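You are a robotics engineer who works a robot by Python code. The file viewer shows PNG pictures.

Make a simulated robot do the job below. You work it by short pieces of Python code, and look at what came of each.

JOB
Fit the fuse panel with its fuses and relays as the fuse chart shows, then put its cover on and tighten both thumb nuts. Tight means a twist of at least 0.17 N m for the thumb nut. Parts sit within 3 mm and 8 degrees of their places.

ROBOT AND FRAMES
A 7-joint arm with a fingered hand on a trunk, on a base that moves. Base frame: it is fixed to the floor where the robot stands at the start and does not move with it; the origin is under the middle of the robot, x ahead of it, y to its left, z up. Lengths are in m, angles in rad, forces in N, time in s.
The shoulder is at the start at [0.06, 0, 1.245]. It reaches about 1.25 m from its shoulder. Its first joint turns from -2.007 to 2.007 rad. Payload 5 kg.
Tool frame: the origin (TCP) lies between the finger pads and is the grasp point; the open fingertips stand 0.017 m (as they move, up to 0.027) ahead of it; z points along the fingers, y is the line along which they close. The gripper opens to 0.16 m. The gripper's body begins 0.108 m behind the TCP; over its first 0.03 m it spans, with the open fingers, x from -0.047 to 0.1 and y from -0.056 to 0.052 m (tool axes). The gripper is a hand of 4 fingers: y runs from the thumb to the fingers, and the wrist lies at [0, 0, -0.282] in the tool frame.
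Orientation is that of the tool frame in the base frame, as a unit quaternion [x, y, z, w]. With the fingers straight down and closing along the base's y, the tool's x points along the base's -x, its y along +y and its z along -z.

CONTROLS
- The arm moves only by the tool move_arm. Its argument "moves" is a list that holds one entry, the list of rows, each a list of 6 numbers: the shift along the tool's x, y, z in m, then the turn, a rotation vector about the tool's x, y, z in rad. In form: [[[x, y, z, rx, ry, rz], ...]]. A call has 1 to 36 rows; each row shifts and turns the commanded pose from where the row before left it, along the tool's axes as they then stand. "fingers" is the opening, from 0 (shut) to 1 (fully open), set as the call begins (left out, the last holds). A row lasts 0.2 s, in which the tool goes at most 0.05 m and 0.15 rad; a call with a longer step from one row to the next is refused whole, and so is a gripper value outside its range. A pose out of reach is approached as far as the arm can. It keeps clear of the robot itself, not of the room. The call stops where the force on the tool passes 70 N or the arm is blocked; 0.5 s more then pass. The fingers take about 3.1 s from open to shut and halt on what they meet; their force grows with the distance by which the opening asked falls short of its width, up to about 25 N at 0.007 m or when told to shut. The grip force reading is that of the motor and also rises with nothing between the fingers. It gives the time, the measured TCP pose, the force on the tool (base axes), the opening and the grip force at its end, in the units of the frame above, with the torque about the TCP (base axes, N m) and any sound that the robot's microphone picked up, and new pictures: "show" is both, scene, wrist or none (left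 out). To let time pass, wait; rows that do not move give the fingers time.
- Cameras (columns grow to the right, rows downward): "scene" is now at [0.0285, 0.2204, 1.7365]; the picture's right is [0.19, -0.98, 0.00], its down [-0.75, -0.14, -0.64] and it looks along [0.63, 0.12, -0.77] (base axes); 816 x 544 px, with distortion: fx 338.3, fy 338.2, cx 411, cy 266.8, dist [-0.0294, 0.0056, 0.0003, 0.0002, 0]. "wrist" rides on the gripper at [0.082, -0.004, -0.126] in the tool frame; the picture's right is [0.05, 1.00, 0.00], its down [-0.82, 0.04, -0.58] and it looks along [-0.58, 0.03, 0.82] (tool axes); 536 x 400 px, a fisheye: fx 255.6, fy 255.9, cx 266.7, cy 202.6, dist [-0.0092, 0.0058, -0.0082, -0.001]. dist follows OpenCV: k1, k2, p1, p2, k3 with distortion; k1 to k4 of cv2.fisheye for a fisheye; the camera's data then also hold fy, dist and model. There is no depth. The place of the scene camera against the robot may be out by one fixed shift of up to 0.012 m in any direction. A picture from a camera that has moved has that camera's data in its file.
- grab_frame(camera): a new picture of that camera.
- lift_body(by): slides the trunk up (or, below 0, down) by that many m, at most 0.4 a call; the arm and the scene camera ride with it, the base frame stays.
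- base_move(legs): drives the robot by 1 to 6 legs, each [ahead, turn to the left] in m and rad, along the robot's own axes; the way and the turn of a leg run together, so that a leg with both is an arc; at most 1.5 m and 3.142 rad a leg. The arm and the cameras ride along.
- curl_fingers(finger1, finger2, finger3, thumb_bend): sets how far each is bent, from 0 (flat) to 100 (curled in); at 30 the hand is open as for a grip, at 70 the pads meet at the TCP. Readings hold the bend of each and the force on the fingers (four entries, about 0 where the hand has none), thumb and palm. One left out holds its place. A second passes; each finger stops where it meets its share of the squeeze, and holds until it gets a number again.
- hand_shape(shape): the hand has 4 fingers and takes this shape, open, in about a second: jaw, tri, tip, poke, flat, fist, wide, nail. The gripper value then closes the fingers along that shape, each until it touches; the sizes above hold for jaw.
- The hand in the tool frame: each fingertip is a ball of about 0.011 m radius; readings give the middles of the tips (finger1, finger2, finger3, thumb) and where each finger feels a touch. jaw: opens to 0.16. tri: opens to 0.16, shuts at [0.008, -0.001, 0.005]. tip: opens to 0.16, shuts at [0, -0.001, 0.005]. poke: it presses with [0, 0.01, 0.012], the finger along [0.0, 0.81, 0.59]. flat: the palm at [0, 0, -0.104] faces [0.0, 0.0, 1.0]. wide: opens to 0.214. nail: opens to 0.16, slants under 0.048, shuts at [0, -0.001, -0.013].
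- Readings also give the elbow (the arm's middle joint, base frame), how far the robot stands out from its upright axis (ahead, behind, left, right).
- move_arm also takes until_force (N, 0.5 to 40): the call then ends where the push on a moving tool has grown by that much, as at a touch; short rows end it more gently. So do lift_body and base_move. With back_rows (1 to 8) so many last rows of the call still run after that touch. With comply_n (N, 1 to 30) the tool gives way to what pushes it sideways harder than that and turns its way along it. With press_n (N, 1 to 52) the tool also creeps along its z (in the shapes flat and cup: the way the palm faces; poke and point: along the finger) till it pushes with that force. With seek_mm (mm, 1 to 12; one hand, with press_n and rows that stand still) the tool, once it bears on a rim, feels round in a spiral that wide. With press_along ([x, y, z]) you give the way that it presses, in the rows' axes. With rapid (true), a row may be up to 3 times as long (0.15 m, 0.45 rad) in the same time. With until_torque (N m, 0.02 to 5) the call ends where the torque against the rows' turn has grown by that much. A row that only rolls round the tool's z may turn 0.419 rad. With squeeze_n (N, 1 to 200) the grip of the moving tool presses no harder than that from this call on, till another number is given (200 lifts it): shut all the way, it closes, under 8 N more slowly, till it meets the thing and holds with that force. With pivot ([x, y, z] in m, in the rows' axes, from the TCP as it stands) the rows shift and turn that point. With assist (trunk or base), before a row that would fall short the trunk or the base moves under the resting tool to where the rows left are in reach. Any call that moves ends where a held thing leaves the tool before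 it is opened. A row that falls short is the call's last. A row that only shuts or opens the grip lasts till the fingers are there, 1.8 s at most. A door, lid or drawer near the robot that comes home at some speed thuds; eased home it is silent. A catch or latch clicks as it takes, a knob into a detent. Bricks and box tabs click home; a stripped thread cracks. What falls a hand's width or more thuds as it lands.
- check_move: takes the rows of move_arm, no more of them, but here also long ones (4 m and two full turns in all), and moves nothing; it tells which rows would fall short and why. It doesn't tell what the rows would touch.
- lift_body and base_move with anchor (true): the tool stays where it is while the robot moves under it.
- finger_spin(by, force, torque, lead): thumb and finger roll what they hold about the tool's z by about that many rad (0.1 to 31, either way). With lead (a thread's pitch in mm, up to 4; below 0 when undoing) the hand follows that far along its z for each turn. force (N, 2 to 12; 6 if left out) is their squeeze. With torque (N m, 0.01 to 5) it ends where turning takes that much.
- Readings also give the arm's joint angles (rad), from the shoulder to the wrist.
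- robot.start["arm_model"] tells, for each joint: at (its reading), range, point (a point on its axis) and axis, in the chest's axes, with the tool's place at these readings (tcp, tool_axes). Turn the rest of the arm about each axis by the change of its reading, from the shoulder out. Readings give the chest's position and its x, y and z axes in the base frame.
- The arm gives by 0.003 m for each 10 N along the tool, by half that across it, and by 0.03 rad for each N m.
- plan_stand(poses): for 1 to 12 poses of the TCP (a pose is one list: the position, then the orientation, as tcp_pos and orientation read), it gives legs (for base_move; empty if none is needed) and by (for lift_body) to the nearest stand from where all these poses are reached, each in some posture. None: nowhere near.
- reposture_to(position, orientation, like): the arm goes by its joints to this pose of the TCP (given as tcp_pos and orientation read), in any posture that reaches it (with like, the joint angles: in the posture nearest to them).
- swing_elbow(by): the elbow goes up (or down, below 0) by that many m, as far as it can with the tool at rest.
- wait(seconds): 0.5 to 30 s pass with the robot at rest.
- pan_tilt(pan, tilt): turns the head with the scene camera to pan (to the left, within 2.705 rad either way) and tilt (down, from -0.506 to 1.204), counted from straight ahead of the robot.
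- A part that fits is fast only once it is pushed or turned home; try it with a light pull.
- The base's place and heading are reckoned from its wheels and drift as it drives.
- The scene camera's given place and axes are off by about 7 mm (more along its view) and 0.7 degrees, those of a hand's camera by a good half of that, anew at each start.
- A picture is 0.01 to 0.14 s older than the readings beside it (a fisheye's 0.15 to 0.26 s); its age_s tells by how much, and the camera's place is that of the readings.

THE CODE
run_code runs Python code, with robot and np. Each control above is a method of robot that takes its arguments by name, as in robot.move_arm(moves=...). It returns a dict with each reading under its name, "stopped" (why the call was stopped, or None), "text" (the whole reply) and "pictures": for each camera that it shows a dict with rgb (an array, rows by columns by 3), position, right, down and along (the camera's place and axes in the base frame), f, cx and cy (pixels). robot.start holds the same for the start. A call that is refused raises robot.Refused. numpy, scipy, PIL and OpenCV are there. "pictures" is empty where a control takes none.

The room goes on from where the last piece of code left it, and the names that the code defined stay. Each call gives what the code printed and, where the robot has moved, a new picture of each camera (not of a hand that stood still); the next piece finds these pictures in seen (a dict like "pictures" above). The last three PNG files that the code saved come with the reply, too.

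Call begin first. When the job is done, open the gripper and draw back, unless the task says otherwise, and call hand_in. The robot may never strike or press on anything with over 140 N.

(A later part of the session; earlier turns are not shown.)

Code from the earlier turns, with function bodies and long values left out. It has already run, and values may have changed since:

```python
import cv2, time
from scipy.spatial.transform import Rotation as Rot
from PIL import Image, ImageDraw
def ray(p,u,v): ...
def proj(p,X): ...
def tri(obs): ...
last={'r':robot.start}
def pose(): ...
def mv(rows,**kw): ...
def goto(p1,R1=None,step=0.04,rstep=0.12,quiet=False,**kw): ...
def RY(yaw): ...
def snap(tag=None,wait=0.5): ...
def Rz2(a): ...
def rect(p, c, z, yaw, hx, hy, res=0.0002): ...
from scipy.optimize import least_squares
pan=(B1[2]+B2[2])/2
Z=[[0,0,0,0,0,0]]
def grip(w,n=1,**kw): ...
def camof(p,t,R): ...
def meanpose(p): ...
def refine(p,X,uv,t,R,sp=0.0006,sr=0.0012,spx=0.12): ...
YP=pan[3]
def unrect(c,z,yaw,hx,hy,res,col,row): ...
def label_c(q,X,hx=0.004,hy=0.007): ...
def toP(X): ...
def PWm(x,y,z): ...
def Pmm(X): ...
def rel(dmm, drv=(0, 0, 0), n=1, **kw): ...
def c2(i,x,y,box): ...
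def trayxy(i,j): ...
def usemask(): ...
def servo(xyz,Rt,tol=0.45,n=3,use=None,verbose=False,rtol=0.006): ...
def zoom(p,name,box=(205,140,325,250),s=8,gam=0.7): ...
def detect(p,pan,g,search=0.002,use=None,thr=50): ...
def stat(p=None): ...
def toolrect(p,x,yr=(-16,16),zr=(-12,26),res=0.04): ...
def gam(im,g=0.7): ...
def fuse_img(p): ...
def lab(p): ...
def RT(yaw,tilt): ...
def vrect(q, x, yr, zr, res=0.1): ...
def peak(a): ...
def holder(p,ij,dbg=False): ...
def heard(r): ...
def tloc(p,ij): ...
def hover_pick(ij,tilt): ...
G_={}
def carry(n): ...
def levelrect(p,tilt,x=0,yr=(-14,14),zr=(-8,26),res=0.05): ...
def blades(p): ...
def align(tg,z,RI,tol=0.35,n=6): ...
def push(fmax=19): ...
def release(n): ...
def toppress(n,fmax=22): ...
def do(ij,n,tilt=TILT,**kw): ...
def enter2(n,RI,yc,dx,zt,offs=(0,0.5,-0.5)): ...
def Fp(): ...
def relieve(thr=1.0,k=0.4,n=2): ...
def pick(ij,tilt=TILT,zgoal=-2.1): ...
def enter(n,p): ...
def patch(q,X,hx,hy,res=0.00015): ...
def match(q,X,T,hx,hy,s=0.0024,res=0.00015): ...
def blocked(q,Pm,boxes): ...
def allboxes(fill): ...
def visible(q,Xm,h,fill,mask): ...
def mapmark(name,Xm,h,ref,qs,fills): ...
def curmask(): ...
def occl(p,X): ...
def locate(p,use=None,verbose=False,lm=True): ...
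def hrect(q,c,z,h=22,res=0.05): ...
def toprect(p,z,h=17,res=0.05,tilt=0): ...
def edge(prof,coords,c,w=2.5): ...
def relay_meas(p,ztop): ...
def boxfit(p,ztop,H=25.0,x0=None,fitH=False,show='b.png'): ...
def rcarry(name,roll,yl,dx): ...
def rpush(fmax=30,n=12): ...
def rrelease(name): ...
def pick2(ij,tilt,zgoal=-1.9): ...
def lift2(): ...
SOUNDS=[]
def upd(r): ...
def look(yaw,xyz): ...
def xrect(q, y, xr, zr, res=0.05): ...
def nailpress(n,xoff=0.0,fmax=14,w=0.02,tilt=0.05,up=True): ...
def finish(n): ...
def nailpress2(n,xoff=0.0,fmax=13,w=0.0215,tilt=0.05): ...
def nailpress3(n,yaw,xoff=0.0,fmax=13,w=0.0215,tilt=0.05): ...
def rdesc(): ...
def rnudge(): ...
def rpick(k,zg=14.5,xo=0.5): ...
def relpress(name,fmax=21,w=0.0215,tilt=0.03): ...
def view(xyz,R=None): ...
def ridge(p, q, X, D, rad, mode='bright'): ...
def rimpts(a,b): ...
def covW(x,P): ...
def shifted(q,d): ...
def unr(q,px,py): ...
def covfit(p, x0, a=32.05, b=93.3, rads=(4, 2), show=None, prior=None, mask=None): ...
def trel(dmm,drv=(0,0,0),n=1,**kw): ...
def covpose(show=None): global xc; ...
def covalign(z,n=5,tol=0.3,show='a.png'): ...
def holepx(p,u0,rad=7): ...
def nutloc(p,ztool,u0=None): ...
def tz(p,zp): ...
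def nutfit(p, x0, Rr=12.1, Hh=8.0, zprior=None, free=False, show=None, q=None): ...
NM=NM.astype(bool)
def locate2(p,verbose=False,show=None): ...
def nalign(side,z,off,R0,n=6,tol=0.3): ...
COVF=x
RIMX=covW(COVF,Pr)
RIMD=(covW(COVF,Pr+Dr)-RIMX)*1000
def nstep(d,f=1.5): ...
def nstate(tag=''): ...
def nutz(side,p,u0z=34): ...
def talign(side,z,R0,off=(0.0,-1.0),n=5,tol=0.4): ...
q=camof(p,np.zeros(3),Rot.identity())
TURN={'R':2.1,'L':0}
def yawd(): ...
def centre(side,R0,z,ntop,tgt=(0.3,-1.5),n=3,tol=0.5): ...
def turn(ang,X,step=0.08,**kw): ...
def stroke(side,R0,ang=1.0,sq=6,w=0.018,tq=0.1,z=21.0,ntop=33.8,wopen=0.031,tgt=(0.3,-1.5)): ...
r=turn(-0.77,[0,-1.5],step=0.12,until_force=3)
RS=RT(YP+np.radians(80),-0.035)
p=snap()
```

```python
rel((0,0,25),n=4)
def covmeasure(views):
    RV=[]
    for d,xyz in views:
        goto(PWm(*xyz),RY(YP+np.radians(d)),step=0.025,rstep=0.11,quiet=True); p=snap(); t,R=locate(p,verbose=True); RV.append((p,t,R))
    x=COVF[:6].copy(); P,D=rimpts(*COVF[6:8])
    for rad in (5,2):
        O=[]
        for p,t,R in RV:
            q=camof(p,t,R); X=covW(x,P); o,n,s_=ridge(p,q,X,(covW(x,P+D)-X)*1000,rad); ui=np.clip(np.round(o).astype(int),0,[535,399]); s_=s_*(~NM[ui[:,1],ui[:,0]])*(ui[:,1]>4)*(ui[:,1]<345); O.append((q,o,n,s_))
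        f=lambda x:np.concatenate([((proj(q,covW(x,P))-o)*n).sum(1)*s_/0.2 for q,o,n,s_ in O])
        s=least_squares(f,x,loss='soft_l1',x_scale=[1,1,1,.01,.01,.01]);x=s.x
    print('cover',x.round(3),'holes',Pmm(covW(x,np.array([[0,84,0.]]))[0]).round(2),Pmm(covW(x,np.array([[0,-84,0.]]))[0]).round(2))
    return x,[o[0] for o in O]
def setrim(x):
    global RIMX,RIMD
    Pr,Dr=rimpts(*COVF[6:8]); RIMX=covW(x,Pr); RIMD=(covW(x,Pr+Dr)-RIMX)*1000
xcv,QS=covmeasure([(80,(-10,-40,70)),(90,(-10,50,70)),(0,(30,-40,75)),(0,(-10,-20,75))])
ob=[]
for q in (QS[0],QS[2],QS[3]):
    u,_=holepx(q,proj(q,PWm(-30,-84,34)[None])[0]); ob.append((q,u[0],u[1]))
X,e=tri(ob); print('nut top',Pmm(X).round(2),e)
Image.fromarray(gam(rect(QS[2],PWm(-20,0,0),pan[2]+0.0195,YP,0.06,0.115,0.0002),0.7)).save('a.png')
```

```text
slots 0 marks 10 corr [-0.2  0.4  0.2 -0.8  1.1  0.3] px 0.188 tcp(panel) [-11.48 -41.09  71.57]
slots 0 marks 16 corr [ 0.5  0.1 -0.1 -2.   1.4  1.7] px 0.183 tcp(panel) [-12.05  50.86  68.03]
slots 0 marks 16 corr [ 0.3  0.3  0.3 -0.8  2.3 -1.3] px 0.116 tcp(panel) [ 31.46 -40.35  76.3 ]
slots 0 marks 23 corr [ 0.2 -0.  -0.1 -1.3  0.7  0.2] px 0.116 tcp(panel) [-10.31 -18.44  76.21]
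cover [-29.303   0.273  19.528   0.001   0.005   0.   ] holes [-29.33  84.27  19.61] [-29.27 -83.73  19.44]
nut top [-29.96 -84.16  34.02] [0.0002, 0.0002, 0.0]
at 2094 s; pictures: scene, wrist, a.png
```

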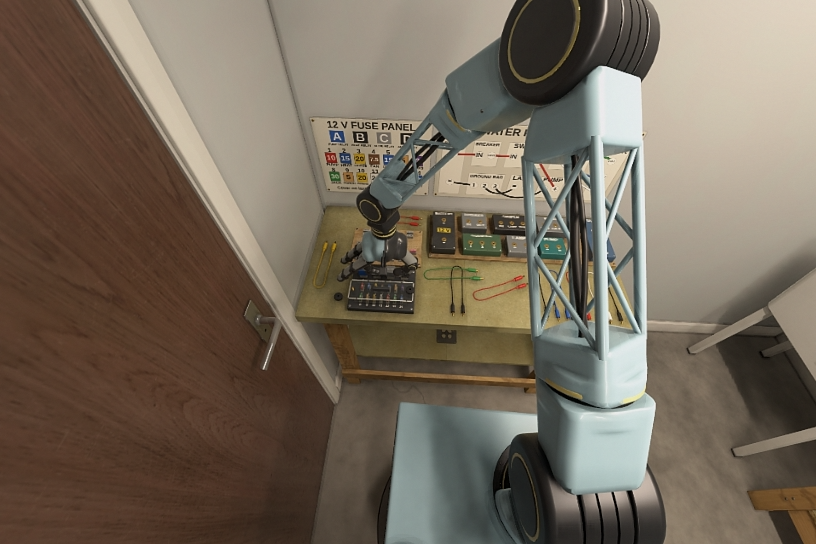

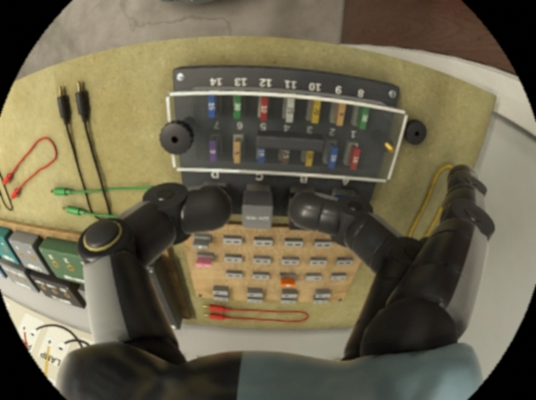

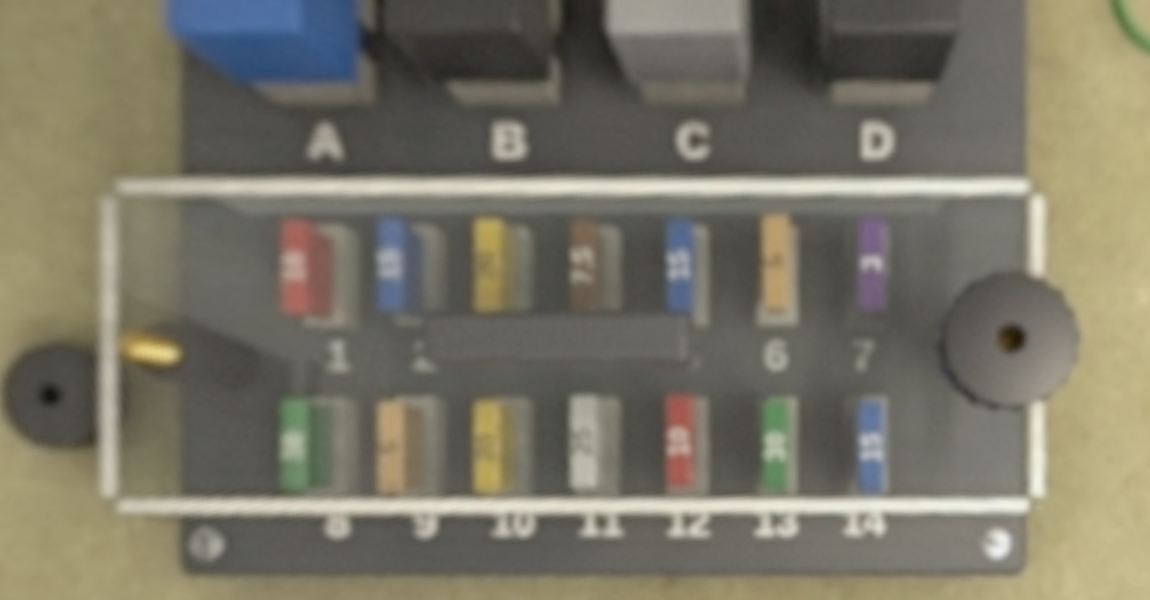

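```python
setrim(xcv)
def raise_spare():
    for k in range(3):
        r=upd(robot.curl_fingers(finger1=0,finger3=0)); r=mv(Z*1,squeeze_n=200)
        if max(r['bend'][0],r['bend'][2])<=3: break
def stroke(side,R0,ang=1.0,sq=6,w=0.018,tq=0.1,z=21.0,ntop=33.5,wopen=0.031,tgt=(0.3,-1.5)):
    p,X,zt=centre(side,R0,z,ntop,tgt=tgt); nz=nutz(side,p)
    grip(w,n=1,squeeze_n=sq); upd(robot.wait(seconds=0.5)); raise_spare()
    p=snap(); r=last['r']; X,u=nutloc(p,zt-ntop); T0=r['wrist_torque'][2]; ff=r['finger forces']; y0=yawd(); G_['X']=X
    r=turn(ang,X,until_torque=tq); st=r['stopped']
    r=upd(robot.wait(seconds=0.6)); d=np.radians(y0-yawd()); TURN[side]+=d; G_['d']=d
    print(f'z {zt:.1f} nutz {nz[0]} {nz[1]} X {X[:2].round(1)} grip {ff[1]},{ff[4]} turned {d:.2f} total {TURN[side]:.1f} F',Fp().round(1),'T',T0,r['wrist_torque'],r['finger forces'],st)
    if st or r['wrist_torque'][2]>0.085: return True
    grip(wopen,n=3); r=turn(-d,X,step=0.125,until_force=3)
    if r['stopped']: print('back stopped',r['stopped'],r.get('touch')); return True
    return False
goto(PWm(-31.5,-84,60),RS,step=0.02,rstep=0.11,quiet=True); goto(PWm(-31.5,-84,40),RS,step=0.01,quiet=True)
talign('R',27,RS,off=(0.3,-1.5),n=2); talign('R',22,RS,off=(0.3,-1.5),n=1)
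for i in range(8):
    if stroke('R',RS,ang=0.95,tq=0.09): break
p=snap(); zoom(p,'a.png',box=(215,150,315,250),s=7)
```

```text
nut bottom [-30.47 -85.04  40.  ] rim 37 er [0.002 0.    0.008] [0.1 0.1 0.1]
  nut bottom [-29.78 -85.52  27.22] rim 27 er [ 0.002 -0.001  0.002] [ 0.3 -0.   0.3]
  nut bottom [-29.48 -83.79  26.94] rim 28 er [ 0.002 -0.001  0.001] [ 0.1  0.1 -0.3]
  nut bottom [-29.6  -83.91  26.97] rim 27 er [ 0.002 -0.001  0.002] [-0.  -0.  -0.4]
  nut bottom [-30.71 -83.38  23.01] rim 35 er [ 0.002 -0.002  0.003] [ 0.1 -0.2  0.3]
z 21.2 nutz 34.6 [-1.42  0.01] X [ 0.3 -1.6] grip 4.5,5.6 turned 0.95 total 10.5 F [ 2.1 -1.6  0. ] T 0.01 [0.05, 0.02, 0.03] [0.0, 3.7, 0.0, 0.1, 6.4, 0.0] None
z 21.3 nutz 33.65 [-1.22  0.02] X [ 0.1 -1.5] grip 5.2,4.9 turned 0.95 total 11.4 F [-0.2 -0.4  0.5] T 0.03 [-0.02, 0.01, 0.01] [0.0, 5.2, 0.0, 0.0, 5.7, 0.1] None
z 20.8 nutz 33.56 [-1.13  0.04] X [ 0.3 -1.1] grip 4.9,5.1 turned 0.95 total 12.4 F [-0.1 -0.9 -0.1] T -0.02 [0.05, 0.01, 0.03] [0.0, 4.4, 0.0, 0.1, 5.1, 0.0] None
z 21.5 nutz 34.06 [-1.4  0. ] X [ 1.3 -1.4] grip 4.2,3.4 turned 0.95 total 13.3 F [ 0.1 -0.1  0.2] T 0.0 [0.03, -0.03, 0.04] [0.0, 4.0, 0.0, 0.0, 4.1, 0.1] None
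z 21.2 nutz 33.18 [-0.71  0.  ] X [ 0.6 -1.6] grip 4.5,4.9 turned 0.94 total 14.3 F [ 0.2 -0.6  0.5] T 0.01 [-0.02, -0.02, 0.05] [0.0, 4.5, 0.0, 0.0, 5.1, 0.1] None
z 20.9 nutz 33.23 [-1.03  0.01] X [ 0.2 -1.4] grip 5.1,4.8 turned 0.94 total 15.2 F [-0.4 -0.8  0.2] T -0.01 [-0.01, -0.02, 0.01] [0.0, 4.5, 0.0, 0.1, 5.1, 0.0] None
z 21.1 nutz 32.93 [-1.4   0.01] X [ 0.6 -1.4] grip 4.9,3.9 turned 0.95 total 16.2 F [-0.2 -0.7 -0.1] T 0.03 [-0.02, 0.01, 0.06] [0.1, 4.6, 0.0, 0.1, 4.8, 0.0] None
z 21.2 nutz 33.4 [-1.57  0.02] X [ 0.5 -1.3] grip 5.2,5.5 turned 0.95 total 17.1 F [-0.8 -0.4  0.2] T 0.02 [0.0, 0.04, 0.01] [0.0, 4.9, 0.1, 0.0, 4.9, 0.0] None
at 2214 s; pictures: scene, wrist, a.png
```

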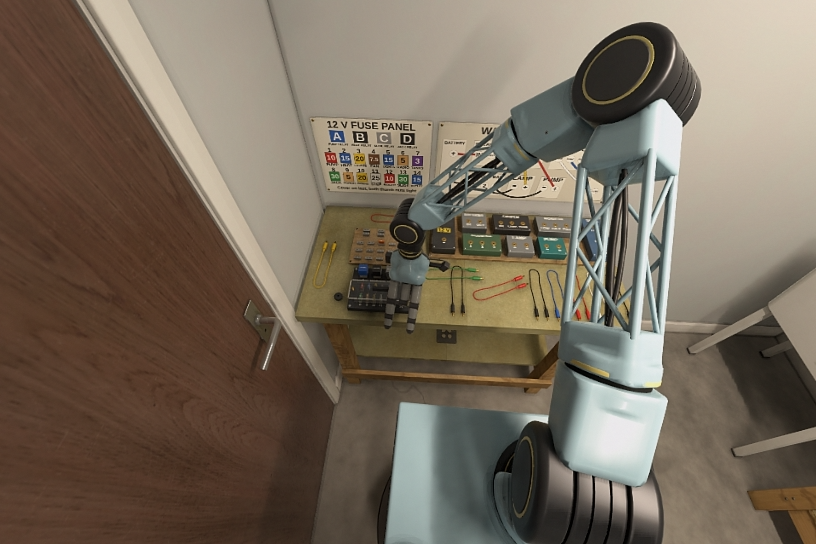

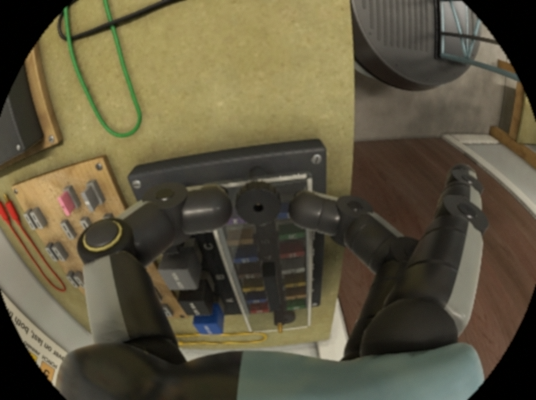

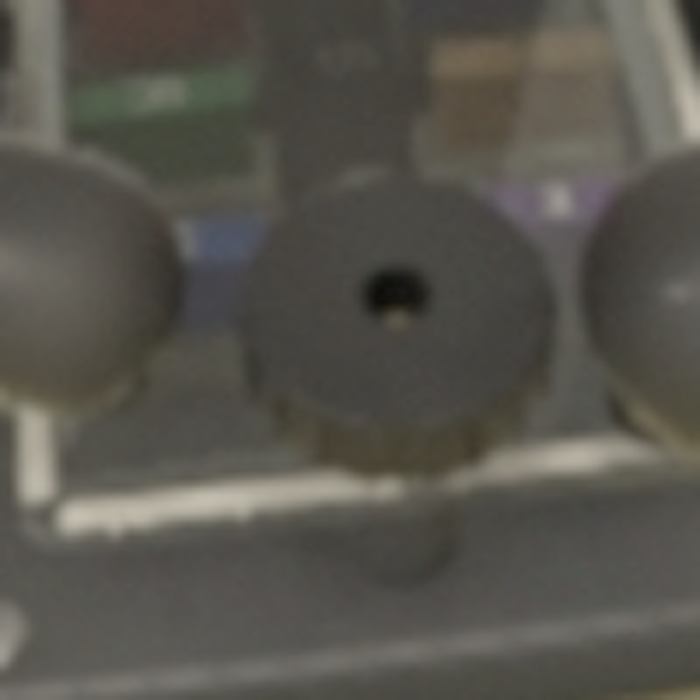

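```python
for i in range(6):
    if stroke('R',RS,ang=0.95,tq=0.09,z=20.6,ntop=33.0): break
p=snap(); stat(); zoom(p,'a.png',box=(215,150,315,250),s=7)
```

```text
z 20.3 nutz 33.28 [-1.57  0.03] X [ 0.2 -1.4] grip 4.8,4.9 turned 0.95 total 18.1 F [ 1.5 -0.3 -0.1] T 0.02 [-0.01, 0.04, 0.08] [0.0, 4.4, 0.1, 0.0, 5.5, 0.0] None
z 20.5 nutz 33.06 [-1.74  0.03] X [ 0.2 -1.1] grip 4.2,3.9 turned 0.95 total 19.0 F [ 2.7 -0.2  0.3] T 0.0 [-0.05, 0.07, 0.05] [0.1, 3.9, 0.0, 0.1, 5.4, 0.0] None
back stopped stopped in row 4: the force on the tool changed by as much as was asked; the commanded pose now lies on the row's line, as far along as the tool got [None, None, None, [-0.0085, -0.02, -0.0015]]
  F [0.34, -1.74, 0.22] T [0.03, 0.02, -0.05] ff [0.0, 0.0, 0.1, 0.0, 1.9, 0.1] gf 0.1 w 0.031 bend [1.0, 67.0, 1.0, 52.0] touch [None, None, None, [-0.0083, -0.0196, -0.0017]]
at 2242 s; pictures: scene, wrist, a.png
```

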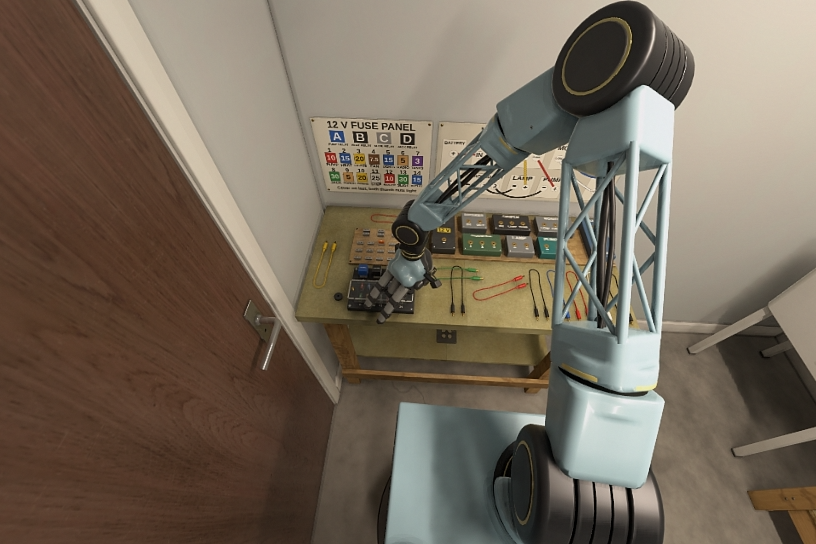

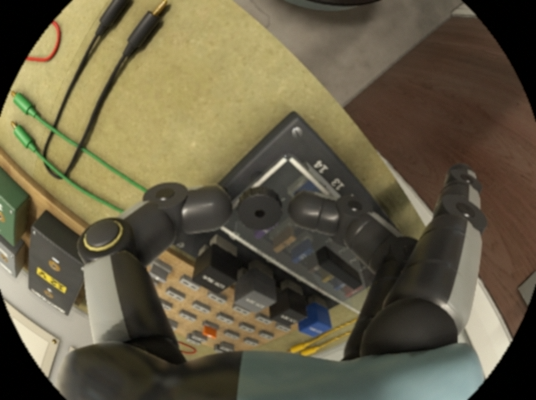

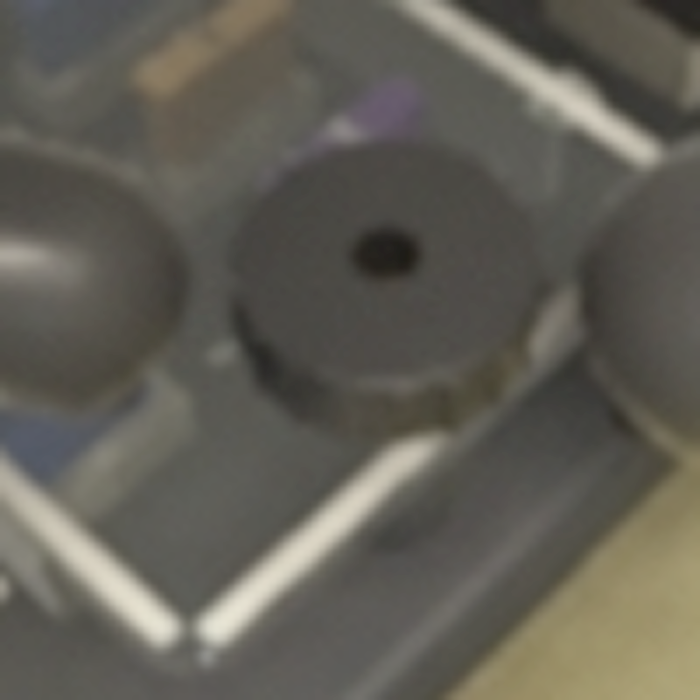

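```python
turn(0.06,[0,-1.5]); rel((0,0,3.5),n=2); d=np.radians(80-yawd()); r=turn(-d,[0,-1.5],step=0.12,until_force=3); print(r['stopped'])
def back(d,X,wopen=0.031):
    grip(wopen,n=3,squeeze_n=200); rel((0,0,3),n=1); r=turn(-d,X,step=0.125,until_force=3)
    if r['stopped']: print('back stopped',r['stopped'],r.get('touch')); return True
    rel((0,0,-2),n=1); return False
def stroke(side,R0,ang=1.0,sq=6,w=0.018,tq=0.1,z=21.0,ntop=33.5,wopen=0.031,tgt=(0.3,-1.5)):
    p,X,zt=centre(side,R0,z,ntop,tgt=tgt); nz=nutz(side,p)
    grip(w,n=1,squeeze_n=sq); upd(robot.wait(seconds=0.5)); raise_spare()
    p=snap(); r=last['r']; X,u=nutloc(p,zt-ntop); T0=r['wrist_torque'][2]; ff=r['finger forces']; y0=yawd(); G_['X']=X
    r=turn(ang,X,until_torque=tq); st=r['stopped']
    r=upd(robot.wait(seconds=0.6)); d=np.radians(y0-yawd()); TURN[side]+=d; G_['d']=d
    print(f'z {zt:.1f} nutz {nz[0]} {nz[1]} X {X[:2].round(1)} grip {ff[1]},{ff[4]} turned {d:.2f} total {TURN[side]:.1f} F',Fp().round(1),'T',T0,r['wrist_torque'],r['finger forces'],st)
    if st or r['wrist_torque'][2]>0.085: return True
    return back(d,X,wopen)
RS=RT(YP+np.radians(80),-0.025)
for i in range(5):
    if stroke('R',RS,ang=0.9,tq=0.09,z=21.0,ntop=33.0): break
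p=snap(); stat(); zoom(p,'a.png',box=(215,150,315,250),s=7)
```

```text
None
z 21.3 nutz 32.3 [-1.17 -0.01] X [-0.2 -1.6] grip 4.1,4.8 turned 0.89 total 19.9 F [ 0.5 -0.6  0.4] T -0.02 [0.03, 0.02, 0.03] [0.0, 4.4, 0.1, 0.0, 5.2, 0.0] None
z 21.4 nutz 32.76 [-1.24 -0.01] X [ 1.  -1.6] grip 4.7,5.0 turned 0.89 total 20.8 F [-2.2 -0.8 -0. ] T 0.01 [0.02, 0.0, 0.02] [0.0, 5.1, 0.0, 0.0, 4.0, 0.0] None
z 20.8 nutz 32.13 [-0.99 -0.  ] X [ 0.8 -1.2] grip 4.9,5.2 turned 0.90 total 21.7 F [-0.3  0.3  0.2] T -0.03 [0.02, -0.01, 0.01] [0.0, 4.7, 0.0, 0.0, 4.4, 0.1] None
z 20.7 nutz 32.18 [-0.75 -0.01] X [ 0.7 -1.3] grip 4.3,4.6 turned 0.90 total 22.6 F [-0.   0.5  0.2] T 0.02 [-0.01, 0.01, 0.02] [0.1, 4.0, 0.0, 0.0, 4.2, 0.2] None
z 21.3 nutz 31.91 [-1.14 -0.01] X [ 0.4 -1.6] grip 4.7,4.8 turned 0.90 total 23.5 F [-0.3 -0.2  0.8] T 0.05 [0.0, 0.01, 0.02] [0.0, 4.7, 0.2, 0.0, 4.6, 0.1] None
  F [-0.23, 0.04, 0.1] T [0.03, 0.0, 0.04] ff [0.0, 0.0, 0.0, 0.0, 0.0, 0.1] gf 0.1 w 0.0305 bend [2.0, 67.0, 1.0, 53.0] touch None
at 2319 s; pictures: scene, wrist, a.png
```

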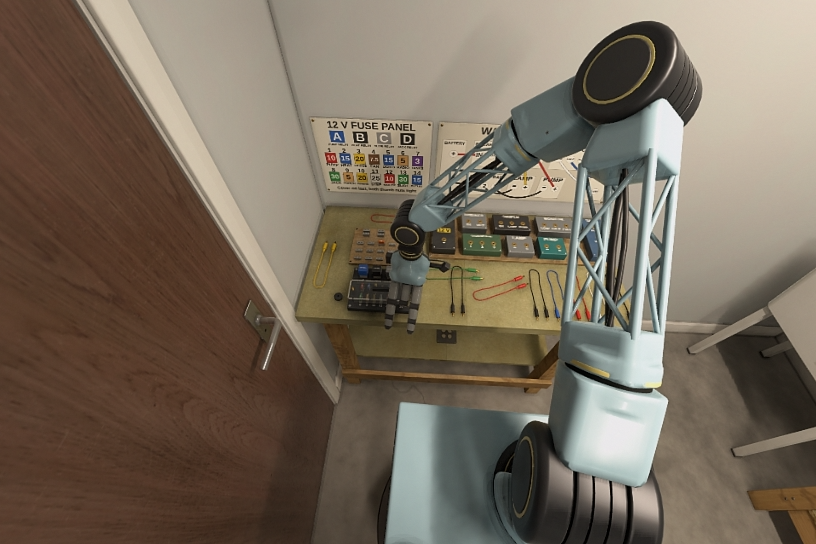

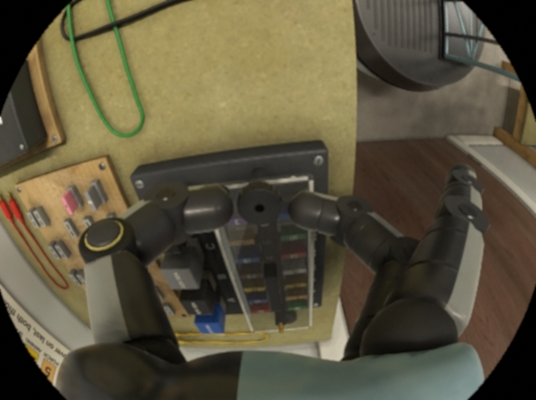

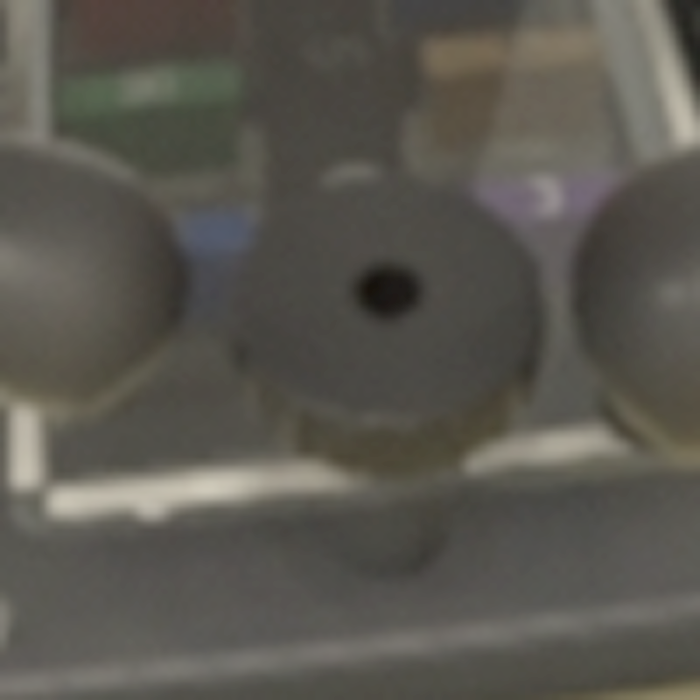

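```python
RS=RT(YP+np.radians(80),-0.012)
for i in range(6):
    if stroke('R',RS,ang=0.85,tq=0.09,z=20.4,ntop=31.8): break
p=snap(); stat(); zoom(p,'a.png',box=(215,150,315,250),s=7)
```

```text
z 20.5 nutz 31.61 [-0.9  -0.02] X [-0.2 -1.7] grip 3.6,5.5 turned 0.84 total 24.3 F [ 0.9 -1.6  0.4] T -0.02 [-0.02, 0.03, 0.03] [0.0, 3.7, 0.0, 0.0, 5.5, 0.0] None
z 20.4 nutz 31.84 [-1.18 -0.04] X [ 0.5 -1.9] grip 4.4,5.4 turned 0.85 total 25.2 F [ 0.7 -0.8  0.7] T 0.0 [0.04, -0.01, 0.03] [0.1, 4.2, 0.1, 0.0, 5.1, 0.0] None
z 20.3 nutz 31.25 [-0.97 -0.02] X [-0.3 -1.1] grip 4.0,3.7 turned 0.85 total 26.0 F [-0.2 -0.4  0. ] T -0.03 [0.04, 0.0, 0.04] [0.0, 3.3, 0.0, 0.0, 3.8, 0.0] None
z 20.9 nutz 31.14 [-0.83 -0.02] X [ 0.  -1.4] grip 4.5,4.0 turned 0.85 total 26.9 F [ 0.6 -0.8  0.1] T -0.02 [-0.01, -0.01, 0.08] [0.1, 3.9, 0.0, 0.0, 5.0, 0.0] None
z 20.5 nutz 31.62 [-1.2  -0.04] X [ 0.4 -1.4] grip 4.3,5.3 turned 0.85 total 27.7 F [ 0.8 -0.7  0.7] T -0.03 [-0.02, 0.0, 0.13] [0.1, 5.2, 0.0, 0.0, 6.1, 0.1] stopped in row 11: the torque grew by the amount asked; the commanded pose is now the measured one
  F [1.09, -0.54, 0.25] T [0.03, 0.03, 0.11] ff [0.0, 4.9, 0.0, 0.0, 6.1, 0.0] gf 5.2 w 0.1377 bend [0.0, 71.0, 0.0, 55.0] touch [None, [-0.0009, 0.011, -0.0119], None, [0.001, -0.0127, -0.0128]]
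at 2385 s; pictures: scene, wrist, a.png
```

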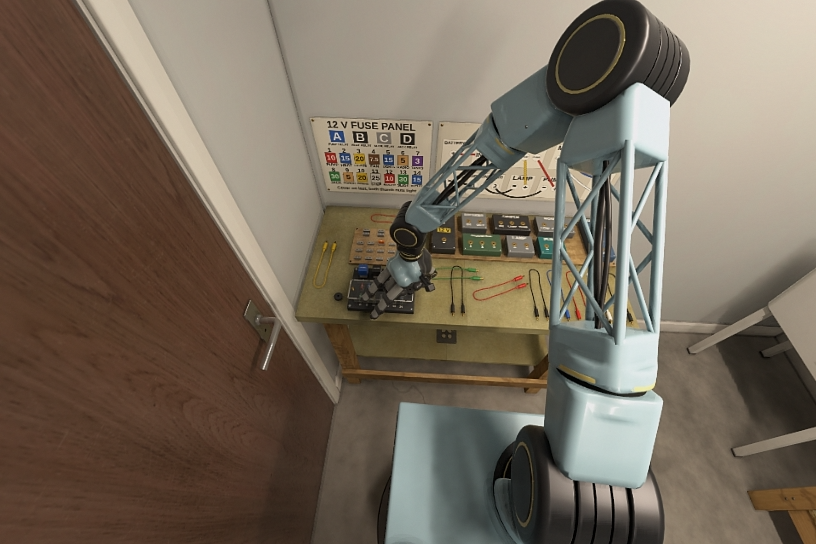

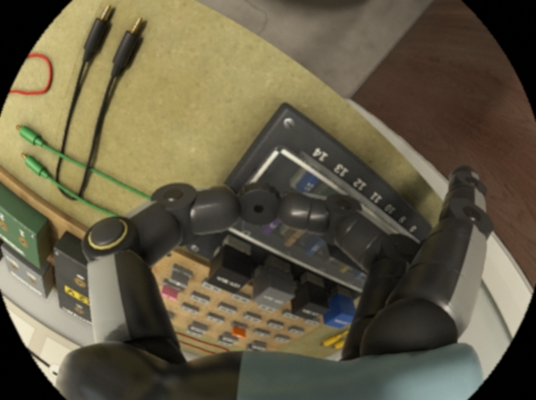

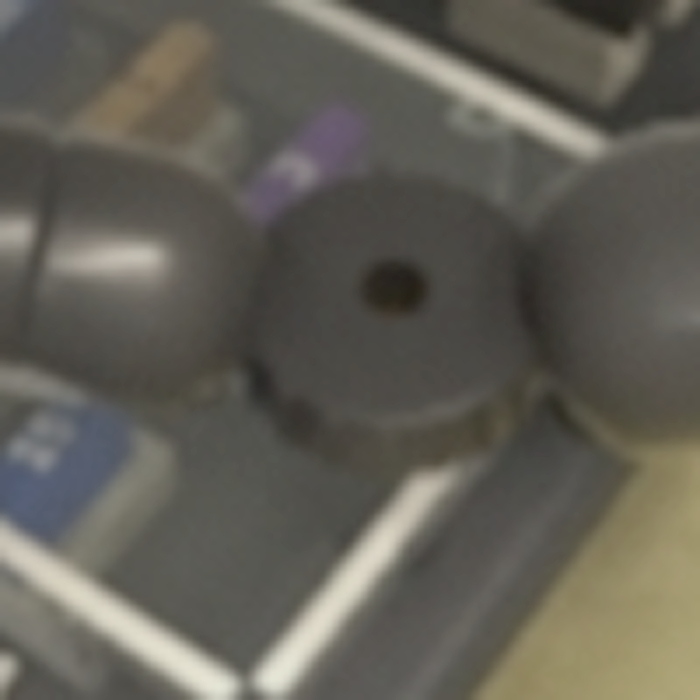

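```python
def tavg(n=4):
    T=[];F=[]
    for i in range(n):
        r=upd(robot.wait(seconds=0.5)); T.append(r['wrist_torque']); F.append(r['mean force'])
    T=np.mean(T,0);F=np.mean(F,0); _,R=pose(); X=G_['X']; arm=R.apply([X[0]/1000,X[1]/1000,-0.012])
    return (T-np.cross(arm,F))[2]
def tighten(side,R0,target=0.24,sq=18,z=20.3,ntop=31.3,maxang=0.8,step=0.06):
    p,X,zt=centre(side,R0,z,ntop); G_['X']=X; T0=tavg(8); print('z',round(zt,1),'zero',round(T0,3),nutz(side,p))
    grip(0.012,n=1,squeeze_n=5); grip(0.012,n=1,squeeze_n=sq); upd(robot.wait(seconds=0.5)); raise_spare(); upd(robot.wait(seconds=0.5)); stat(); relieve(1.5,0.3,2)
    p=snap(); X,u=nutloc(p,zt-ntop); G_['X']=X; y0=yawd(); G_['pics']=[p]; d=0; T=0
    while d<maxang:
        turn(step if T<0.16 else step*0.6,X,step=0.03); T=tavg(3)-T0; d=np.radians(y0-yawd()); r=last['r']
        print(f'  d {d:.3f} T {T:.3f}',Fp().round(1),r['finger forces'][1],r['finger forces'][4],r['touch'][1] if r.get('touch') else None,r['touch'][3] if r.get('touch') else None)
        if r['finger forces'][1]<3: print('lost grip'); break
        if T>target-0.015:
            T=tavg(6)-T0; print('   mean',round(T,3))
            if T>target-0.015: break
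    G_['d']=d; G_['pics'].append(snap()); return T
back(G_['d'],G_['X'])
T=tighten('R',RS)
Image.fromarray(np.hstack([zoom(p,None,box=(215,150,315,250),s=7) for p in G_['pics']])).save('a.png')
```

```text
z 20.1 zero -0.003 (np.float64(31.56), array([-1.33, -0.04]))
  F [0.27, -0.29, -0.12] T [-0.01, -0.02, -0.05] ff [0.0, 15.8, 0.0, 0.0, 16.1, 0.1] gf 15.9 w 0.1366 bend [0.0, 72.0, 0.0, 55.0] touch [None, [0.001, 0.0097, -0.0123], None, [-0.0013, -0.0143, -0.0136]] 
  d 0.055 T 0.044 [-0.3 -0.3 -0. ] 15.8 15.6 [-0.0001, 0.01, -0.0126] [0.0001, -0.0126, -0.0128]
  d 0.112 T 0.118 [2.9 0.5 0.6] 15.7 18.0 [-0.0004, 0.0092, -0.0126] [-0.0001, -0.0139, -0.0137]
  d 0.168 T 0.111 [-0.3 -0.2  0.3] 16.4 16.5 [0.0004, 0.0099, -0.0124] [0.0003, -0.0131, -0.0138]
  d 0.231 T 0.118 [-0.1 -0.5  0.7] 16.3 16.7 [0.0001, 0.0094, -0.0119] [0.0001, -0.0125, -0.014]
  d 0.290 T 0.110 [ 0.4 -0.2  0.6] 16.4 16.7 [0.0, 0.01, -0.0118] [0.0009, -0.0131, -0.0146]
  d 0.349 T 0.118 [-0.3 -0.4  0.4] 16.5 16.6 [-0.0002, 0.0103, -0.0121] [0.0002, -0.013, -0.0138]
  d 0.413 T 0.135 [-0.3 -0.7  0.8] 16.7 16.7 [-0.0003, 0.0105, -0.0117] [-0.0002, -0.0127, -0.0139]
  d 0.472 T 0.147 [ 0.2 -0.3  0.7] 16.8 16.8 [0.0001, 0.0097, -0.0117] [-0.0002, -0.0128, -0.0138]
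  d 0.530 T 0.151 [ 0.2 -0.1  0.2] 16.6 17.1 [-0.0006, 0.0099, -0.0123] [-0.0001, -0.0143, -0.0135]
  d 0.596 T 0.140 [ 0.3 -0.7  0.3] 16.8 17.3 [-0.0005, 0.0111, -0.0119] [-0.0003, -0.0139, -0.0132]
  d 0.650 T 0.188 [-0.  -0.8  0.4] 16.9 17.3 [-0.0002, 0.0098, -0.0121] [0.0012, -0.0139, -0.0134]
  d 0.686 T 0.161 [ 0.3 -0.8  1.1] 16.9 17.2 [-0.0002, 0.0094, -0.0119] [0.0014, -0.0135, -0.0136]
  d 0.724 T 0.184 [-0.  -0.5  0.6] 16.9 17.3 [0.0, 0.0101, -0.0118] [0.0008, -0.014, -0.0139]
  d 0.758 T 0.178 [-0.3 -0.2  0.5] 17.1 17.3 [-0.0004, 0.0105, -0.0117] [0.0017, -0.0143, -0.0143]
  d 0.791 T 0.178 [-0.5  0.2  0.1] 17.2 17.3 [-0.0004, 0.0102, -0.012] [0.0007, -0.0138, -0.0143]
  d 0.832 T 0.164 [-0.2 -0.8  0.6] 16.9 17.4 [0.0001, 0.0099, -0.0119] [0.0009, -0.0139, -0.0138]
at 2436 s; pictures: scene, wrist, a.png
```

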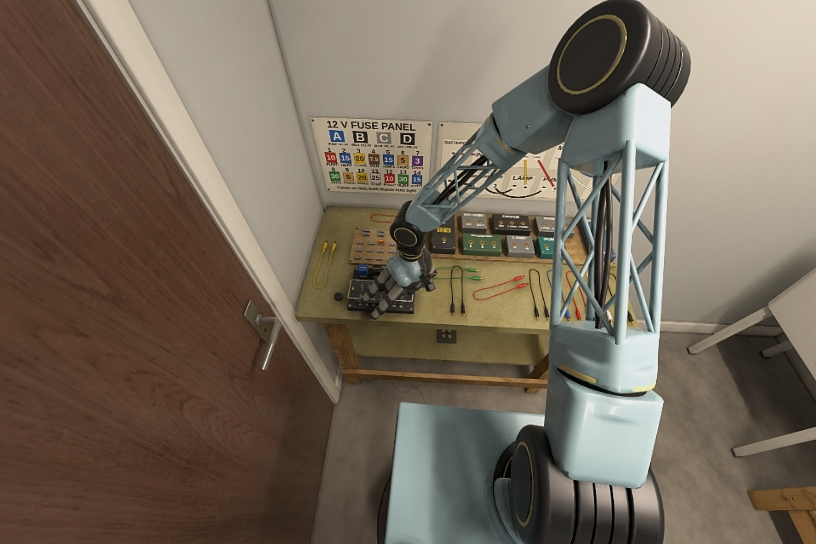

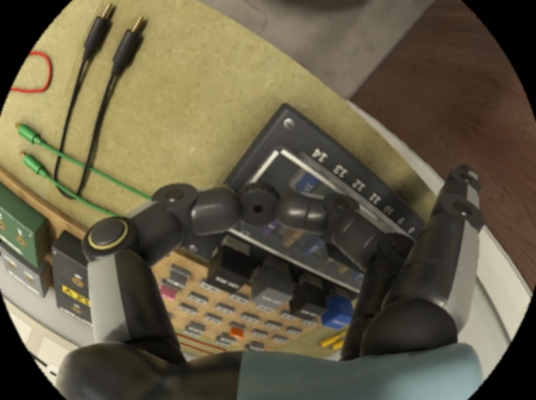

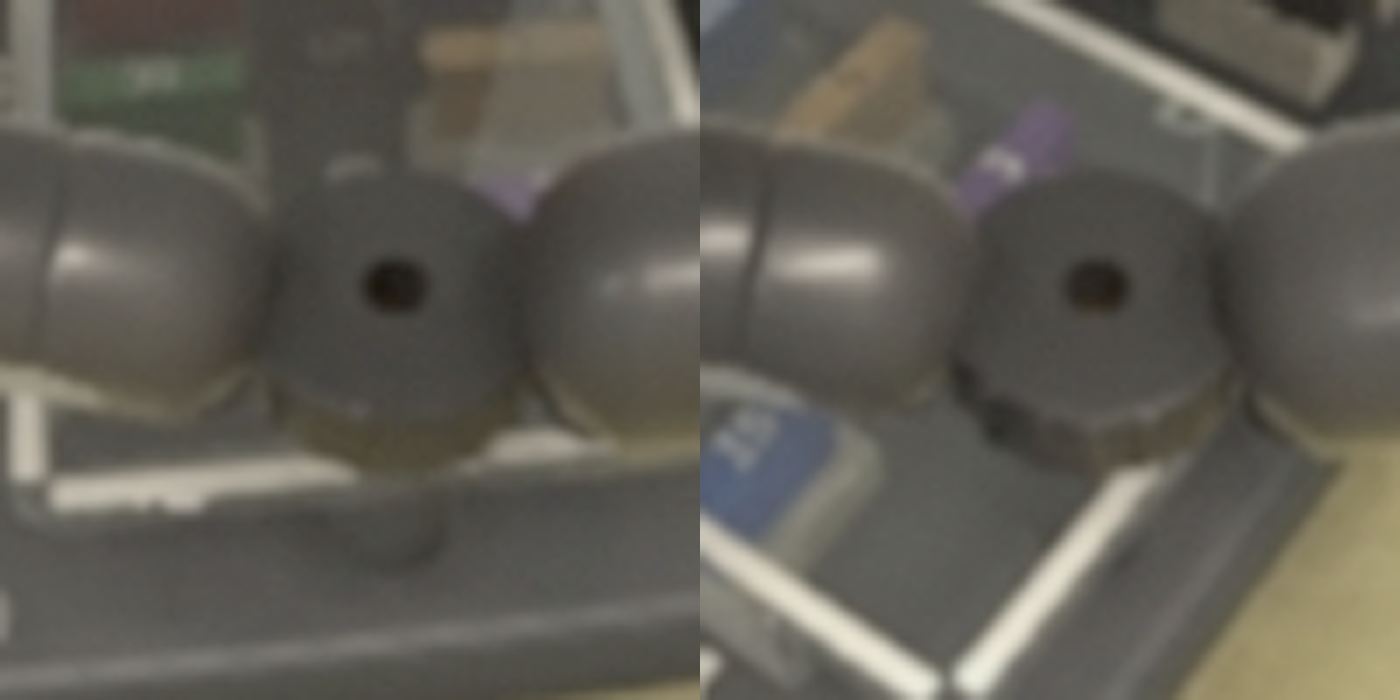

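```python
turn(-0.04,G_['X']); back(G_['d']-0.04,G_['X'])
T=tighten('R',RS,target=0.24)
Image.fromarray(np.hstack([zoom(p,None,box=(215,150,315,250),s=7) for p in G_['pics']])).save('a.png'); print(SOUNDS[-2:])
```

```text
z 20.8 zero 0.002 (np.float64(31.86), array([-1.12, -0.03]))
  F [0.27, 0.27, -0.13] T [0.01, -0.02, -0.05] ff [0.1, 14.6, 0.1, 0.0, 14.7, 0.1] gf 14.9 w 0.1372 bend [0.0, 72.0, 0.0, 55.0] touch [None, [0.0009, 0.0111, -0.0135], None, [-0.0006, -0.0125, -0.0129]] 
  d 0.055 T 0.024 [ 0.1  0.1 -0.1] 14.8 14.5 [0.0014, 0.011, -0.0132] [-0.0018, -0.0137, -0.0129]
  d 0.115 T 0.094 [-0.6  0.1  0.4] 15.1 14.9 [0.0002, 0.0113, -0.0122] [0.0, -0.0128, -0.013]
  d 0.171 T 0.151 [ 2.3 -1.   0.8] 14.4 17.2 [0.0, 0.0108, -0.0126] [0.0007, -0.0134, -0.0122]
  d 0.233 T 0.148 [-0.4 -0.1  0.9] 16.2 15.9 [-0.0016, 0.0107, -0.0131] [0.0015, -0.0131, -0.0131]
  d 0.287 T 0.165 [-0.5  0.1  0.7] 16.6 16.1 [-0.0013, 0.011, -0.0125] [0.0011, -0.013, -0.0125]
  d 0.325 T 0.181 [-0.4 -0.3  0.4] 16.5 16.3 [-0.0013, 0.0106, -0.0129] [0.0009, -0.0135, -0.0128]
  d 0.363 T 0.196 [-0.6  0.6  0.9] 17.0 16.3 [-0.0009, 0.0108, -0.0128] [0.0018, -0.0135, -0.013]
  d 0.398 T 0.210 [ 2.8 -0.2  1.2] 15.7 18.1 [-0.0008, 0.0108, -0.013] [0.0009, -0.0133, -0.0128]
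  d 0.435 T 0.194 [ 0.5 -0.1  0.2] 16.5 17.0 [-0.0015, 0.0111, -0.0131] [0.0009, -0.0132, -0.0127]
  d 0.468 T 0.208 [ 0.1 -0.4  0.7] 16.6 17.1 [-0.0019, 0.0109, -0.0129] [0.0012, -0.0125, -0.013]
  d 0.507 T 0.211 [-0.3  0.1  0.5] 16.9 16.9 [-0.0008, 0.0103, -0.0128] [0.0006, -0.0132, -0.012]
  d 0.542 T 0.212 [ 0.1 -0.5  0.4] 16.9 17.0 [-0.0006, 0.0108, -0.0122] [0.0011, -0.0129, -0.0129]
  d 0.574 T 0.215 [-0.1 -0.2  0.5] 17.1 17.1 [-0.0009, 0.0106, -0.0117] [0.0012, -0.0128, -0.0132]
  d 0.612 T 0.212 [-0.5 -0.5  0.7] 17.1 17.2 [-0.0013, 0.0102, -0.0117] [0.0005, -0.0126, -0.0135]
  d 0.647 T 0.215 [-0.1 -0.5  0.4] 17.1 17.3 [-0.0006, 0.0115, -0.012] [0.0007, -0.0129, -0.0128]
  d 0.686 T 0.252 [-0.4 -0.7  2.3] 17.6 18.2 [-0.0008, 0.0113, -0.0123] [0.0012, -0.0131, -0.0123]
   mean 0.231
[(1558.6, 'heard: snap'), (1615.8, 'heard: snap')]
at 2487 s; pictures: scene, wrist, a.png
```

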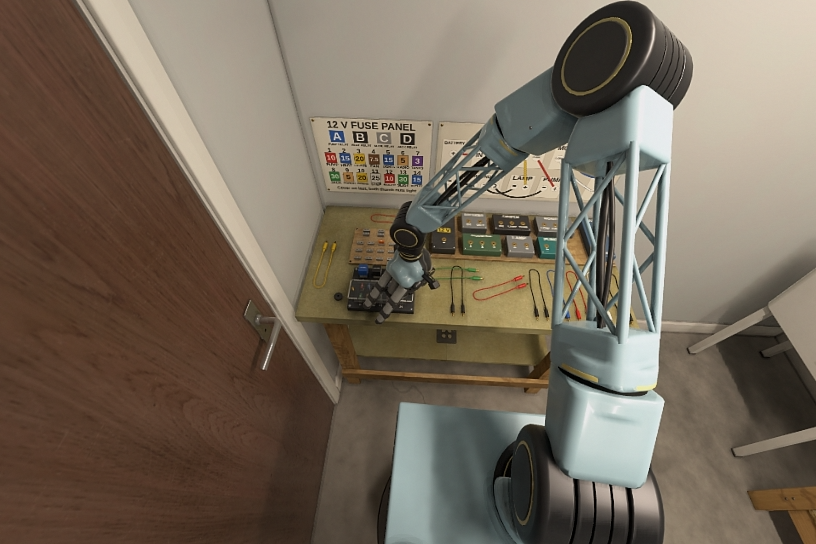

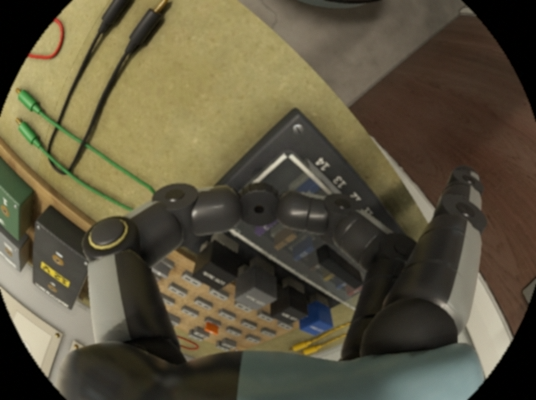

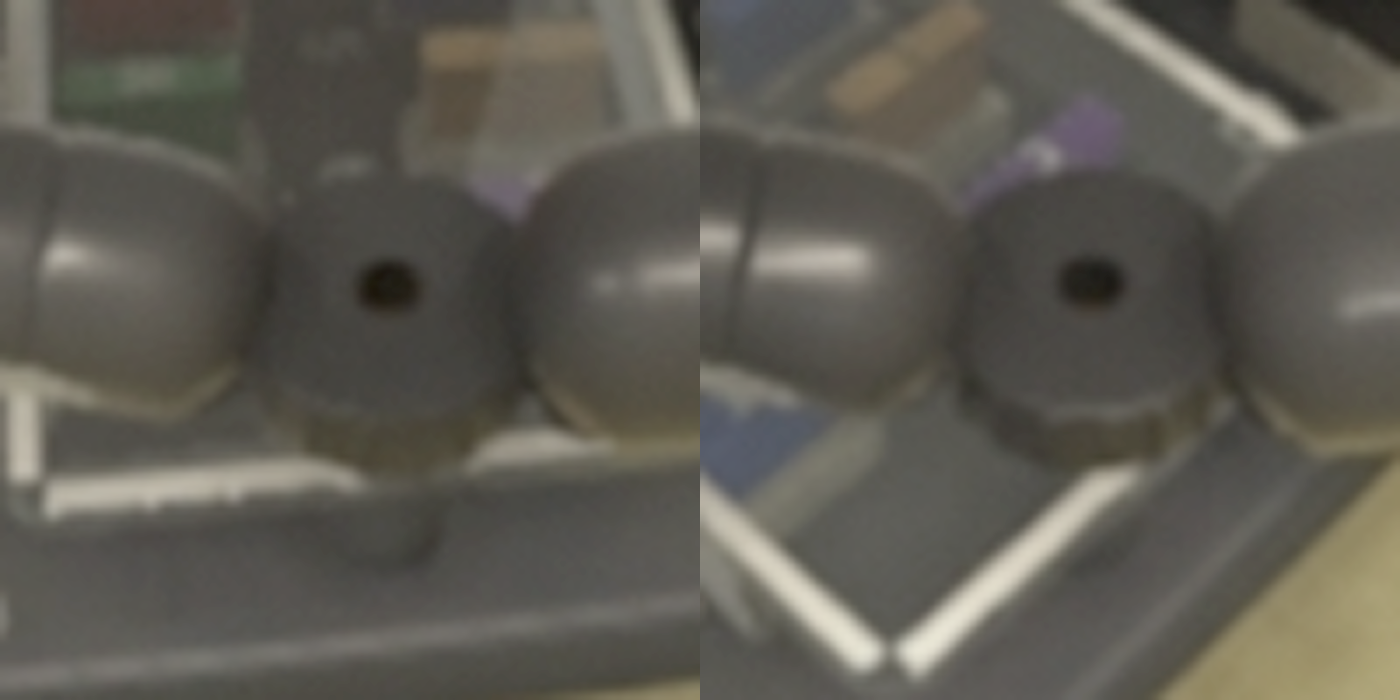

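```python
turn(-0.08,G_['X'],step=0.04); grip(0.034,n=4,squeeze_n=200); stat(); rel((0,0,10),n=3); rel((0,0,40),n=3)
RN=RT(YP+np.pi/2,-0.02)
goto(PWm(-36,-20,75),RN,step=0.025,rstep=0.11,quiet=True)
ob=[];N1=np.array([-36.6,131.4,-13])
for xyz in [(-36,90,70),(-36,165,70),(-10,131,60),(-36.6,131.4,40)]:
    goto(PWm(*xyz),RN,step=0.025,quiet=True); p=snap(); t,R=locate(p,verbose=True); q=camof(p,t,R)
    u0=proj(q,PWm(*N1)[None])[0]; u,fx=holepx(q,u0); print('  ',u0.round(1),u.round(1),fx[3].round(1)); 
    if np.linalg.norm(u-u0)<3 and fx[3]>15: ob.append((q,u[0],u[1]))
X,e=tri(ob); NUT1=Pmm(X); print(NUT1.round(2),e)
zoom(p,'a.png',box=(205,110,345,250),s=6)
```

```text
F [-0.16, -0.06, 0.45] T [-0.01, -0.03, 0.02] ff [0.0, 0.1, 0.0, 0.0, 0.0, 0.0] gf 0.1 w 0.0348 bend [1.0, 66.0, 1.0, 51.0] touch None 
slots 0 marks 14 corr [ 0.  -0.6 -0.1 -1.6  2.  -0.3] px 0.187 tcp(panel) [-37.12  89.72  68.95]
   [258.1 185.4] [257.7 185.1] 39.8
slots 0 marks 4 corr [-1.   0.3 -0.6  0.4  0.3  0.1] px 0.086 tcp(panel) [-35.37 162.95  68.52]
   [264.3 111.1] [263.9 110.3] 26.5
slots 0 marks 6 corr [ 0.4 -0.4 -0.7  0.   0.1  0.6] px 0.099 tcp(panel) [-14.37 132.19  59.43]
   [287.3 150.3] [286.8 149.7] 36.4
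slots 0 marks 6 corr [-0.1  0.  -0.1 -0.4  0.2  0.3] px 0.112 tcp(panel) [-35.81 131.47  39.81]
   [262.1 159.8] [261.6 159.1] 35.9
[-36.17 130.59 -12.32] [0.0001, 0.0, 0.0001, 0.0001]
at 2500 s; pictures: scene, wrist, a.png
```

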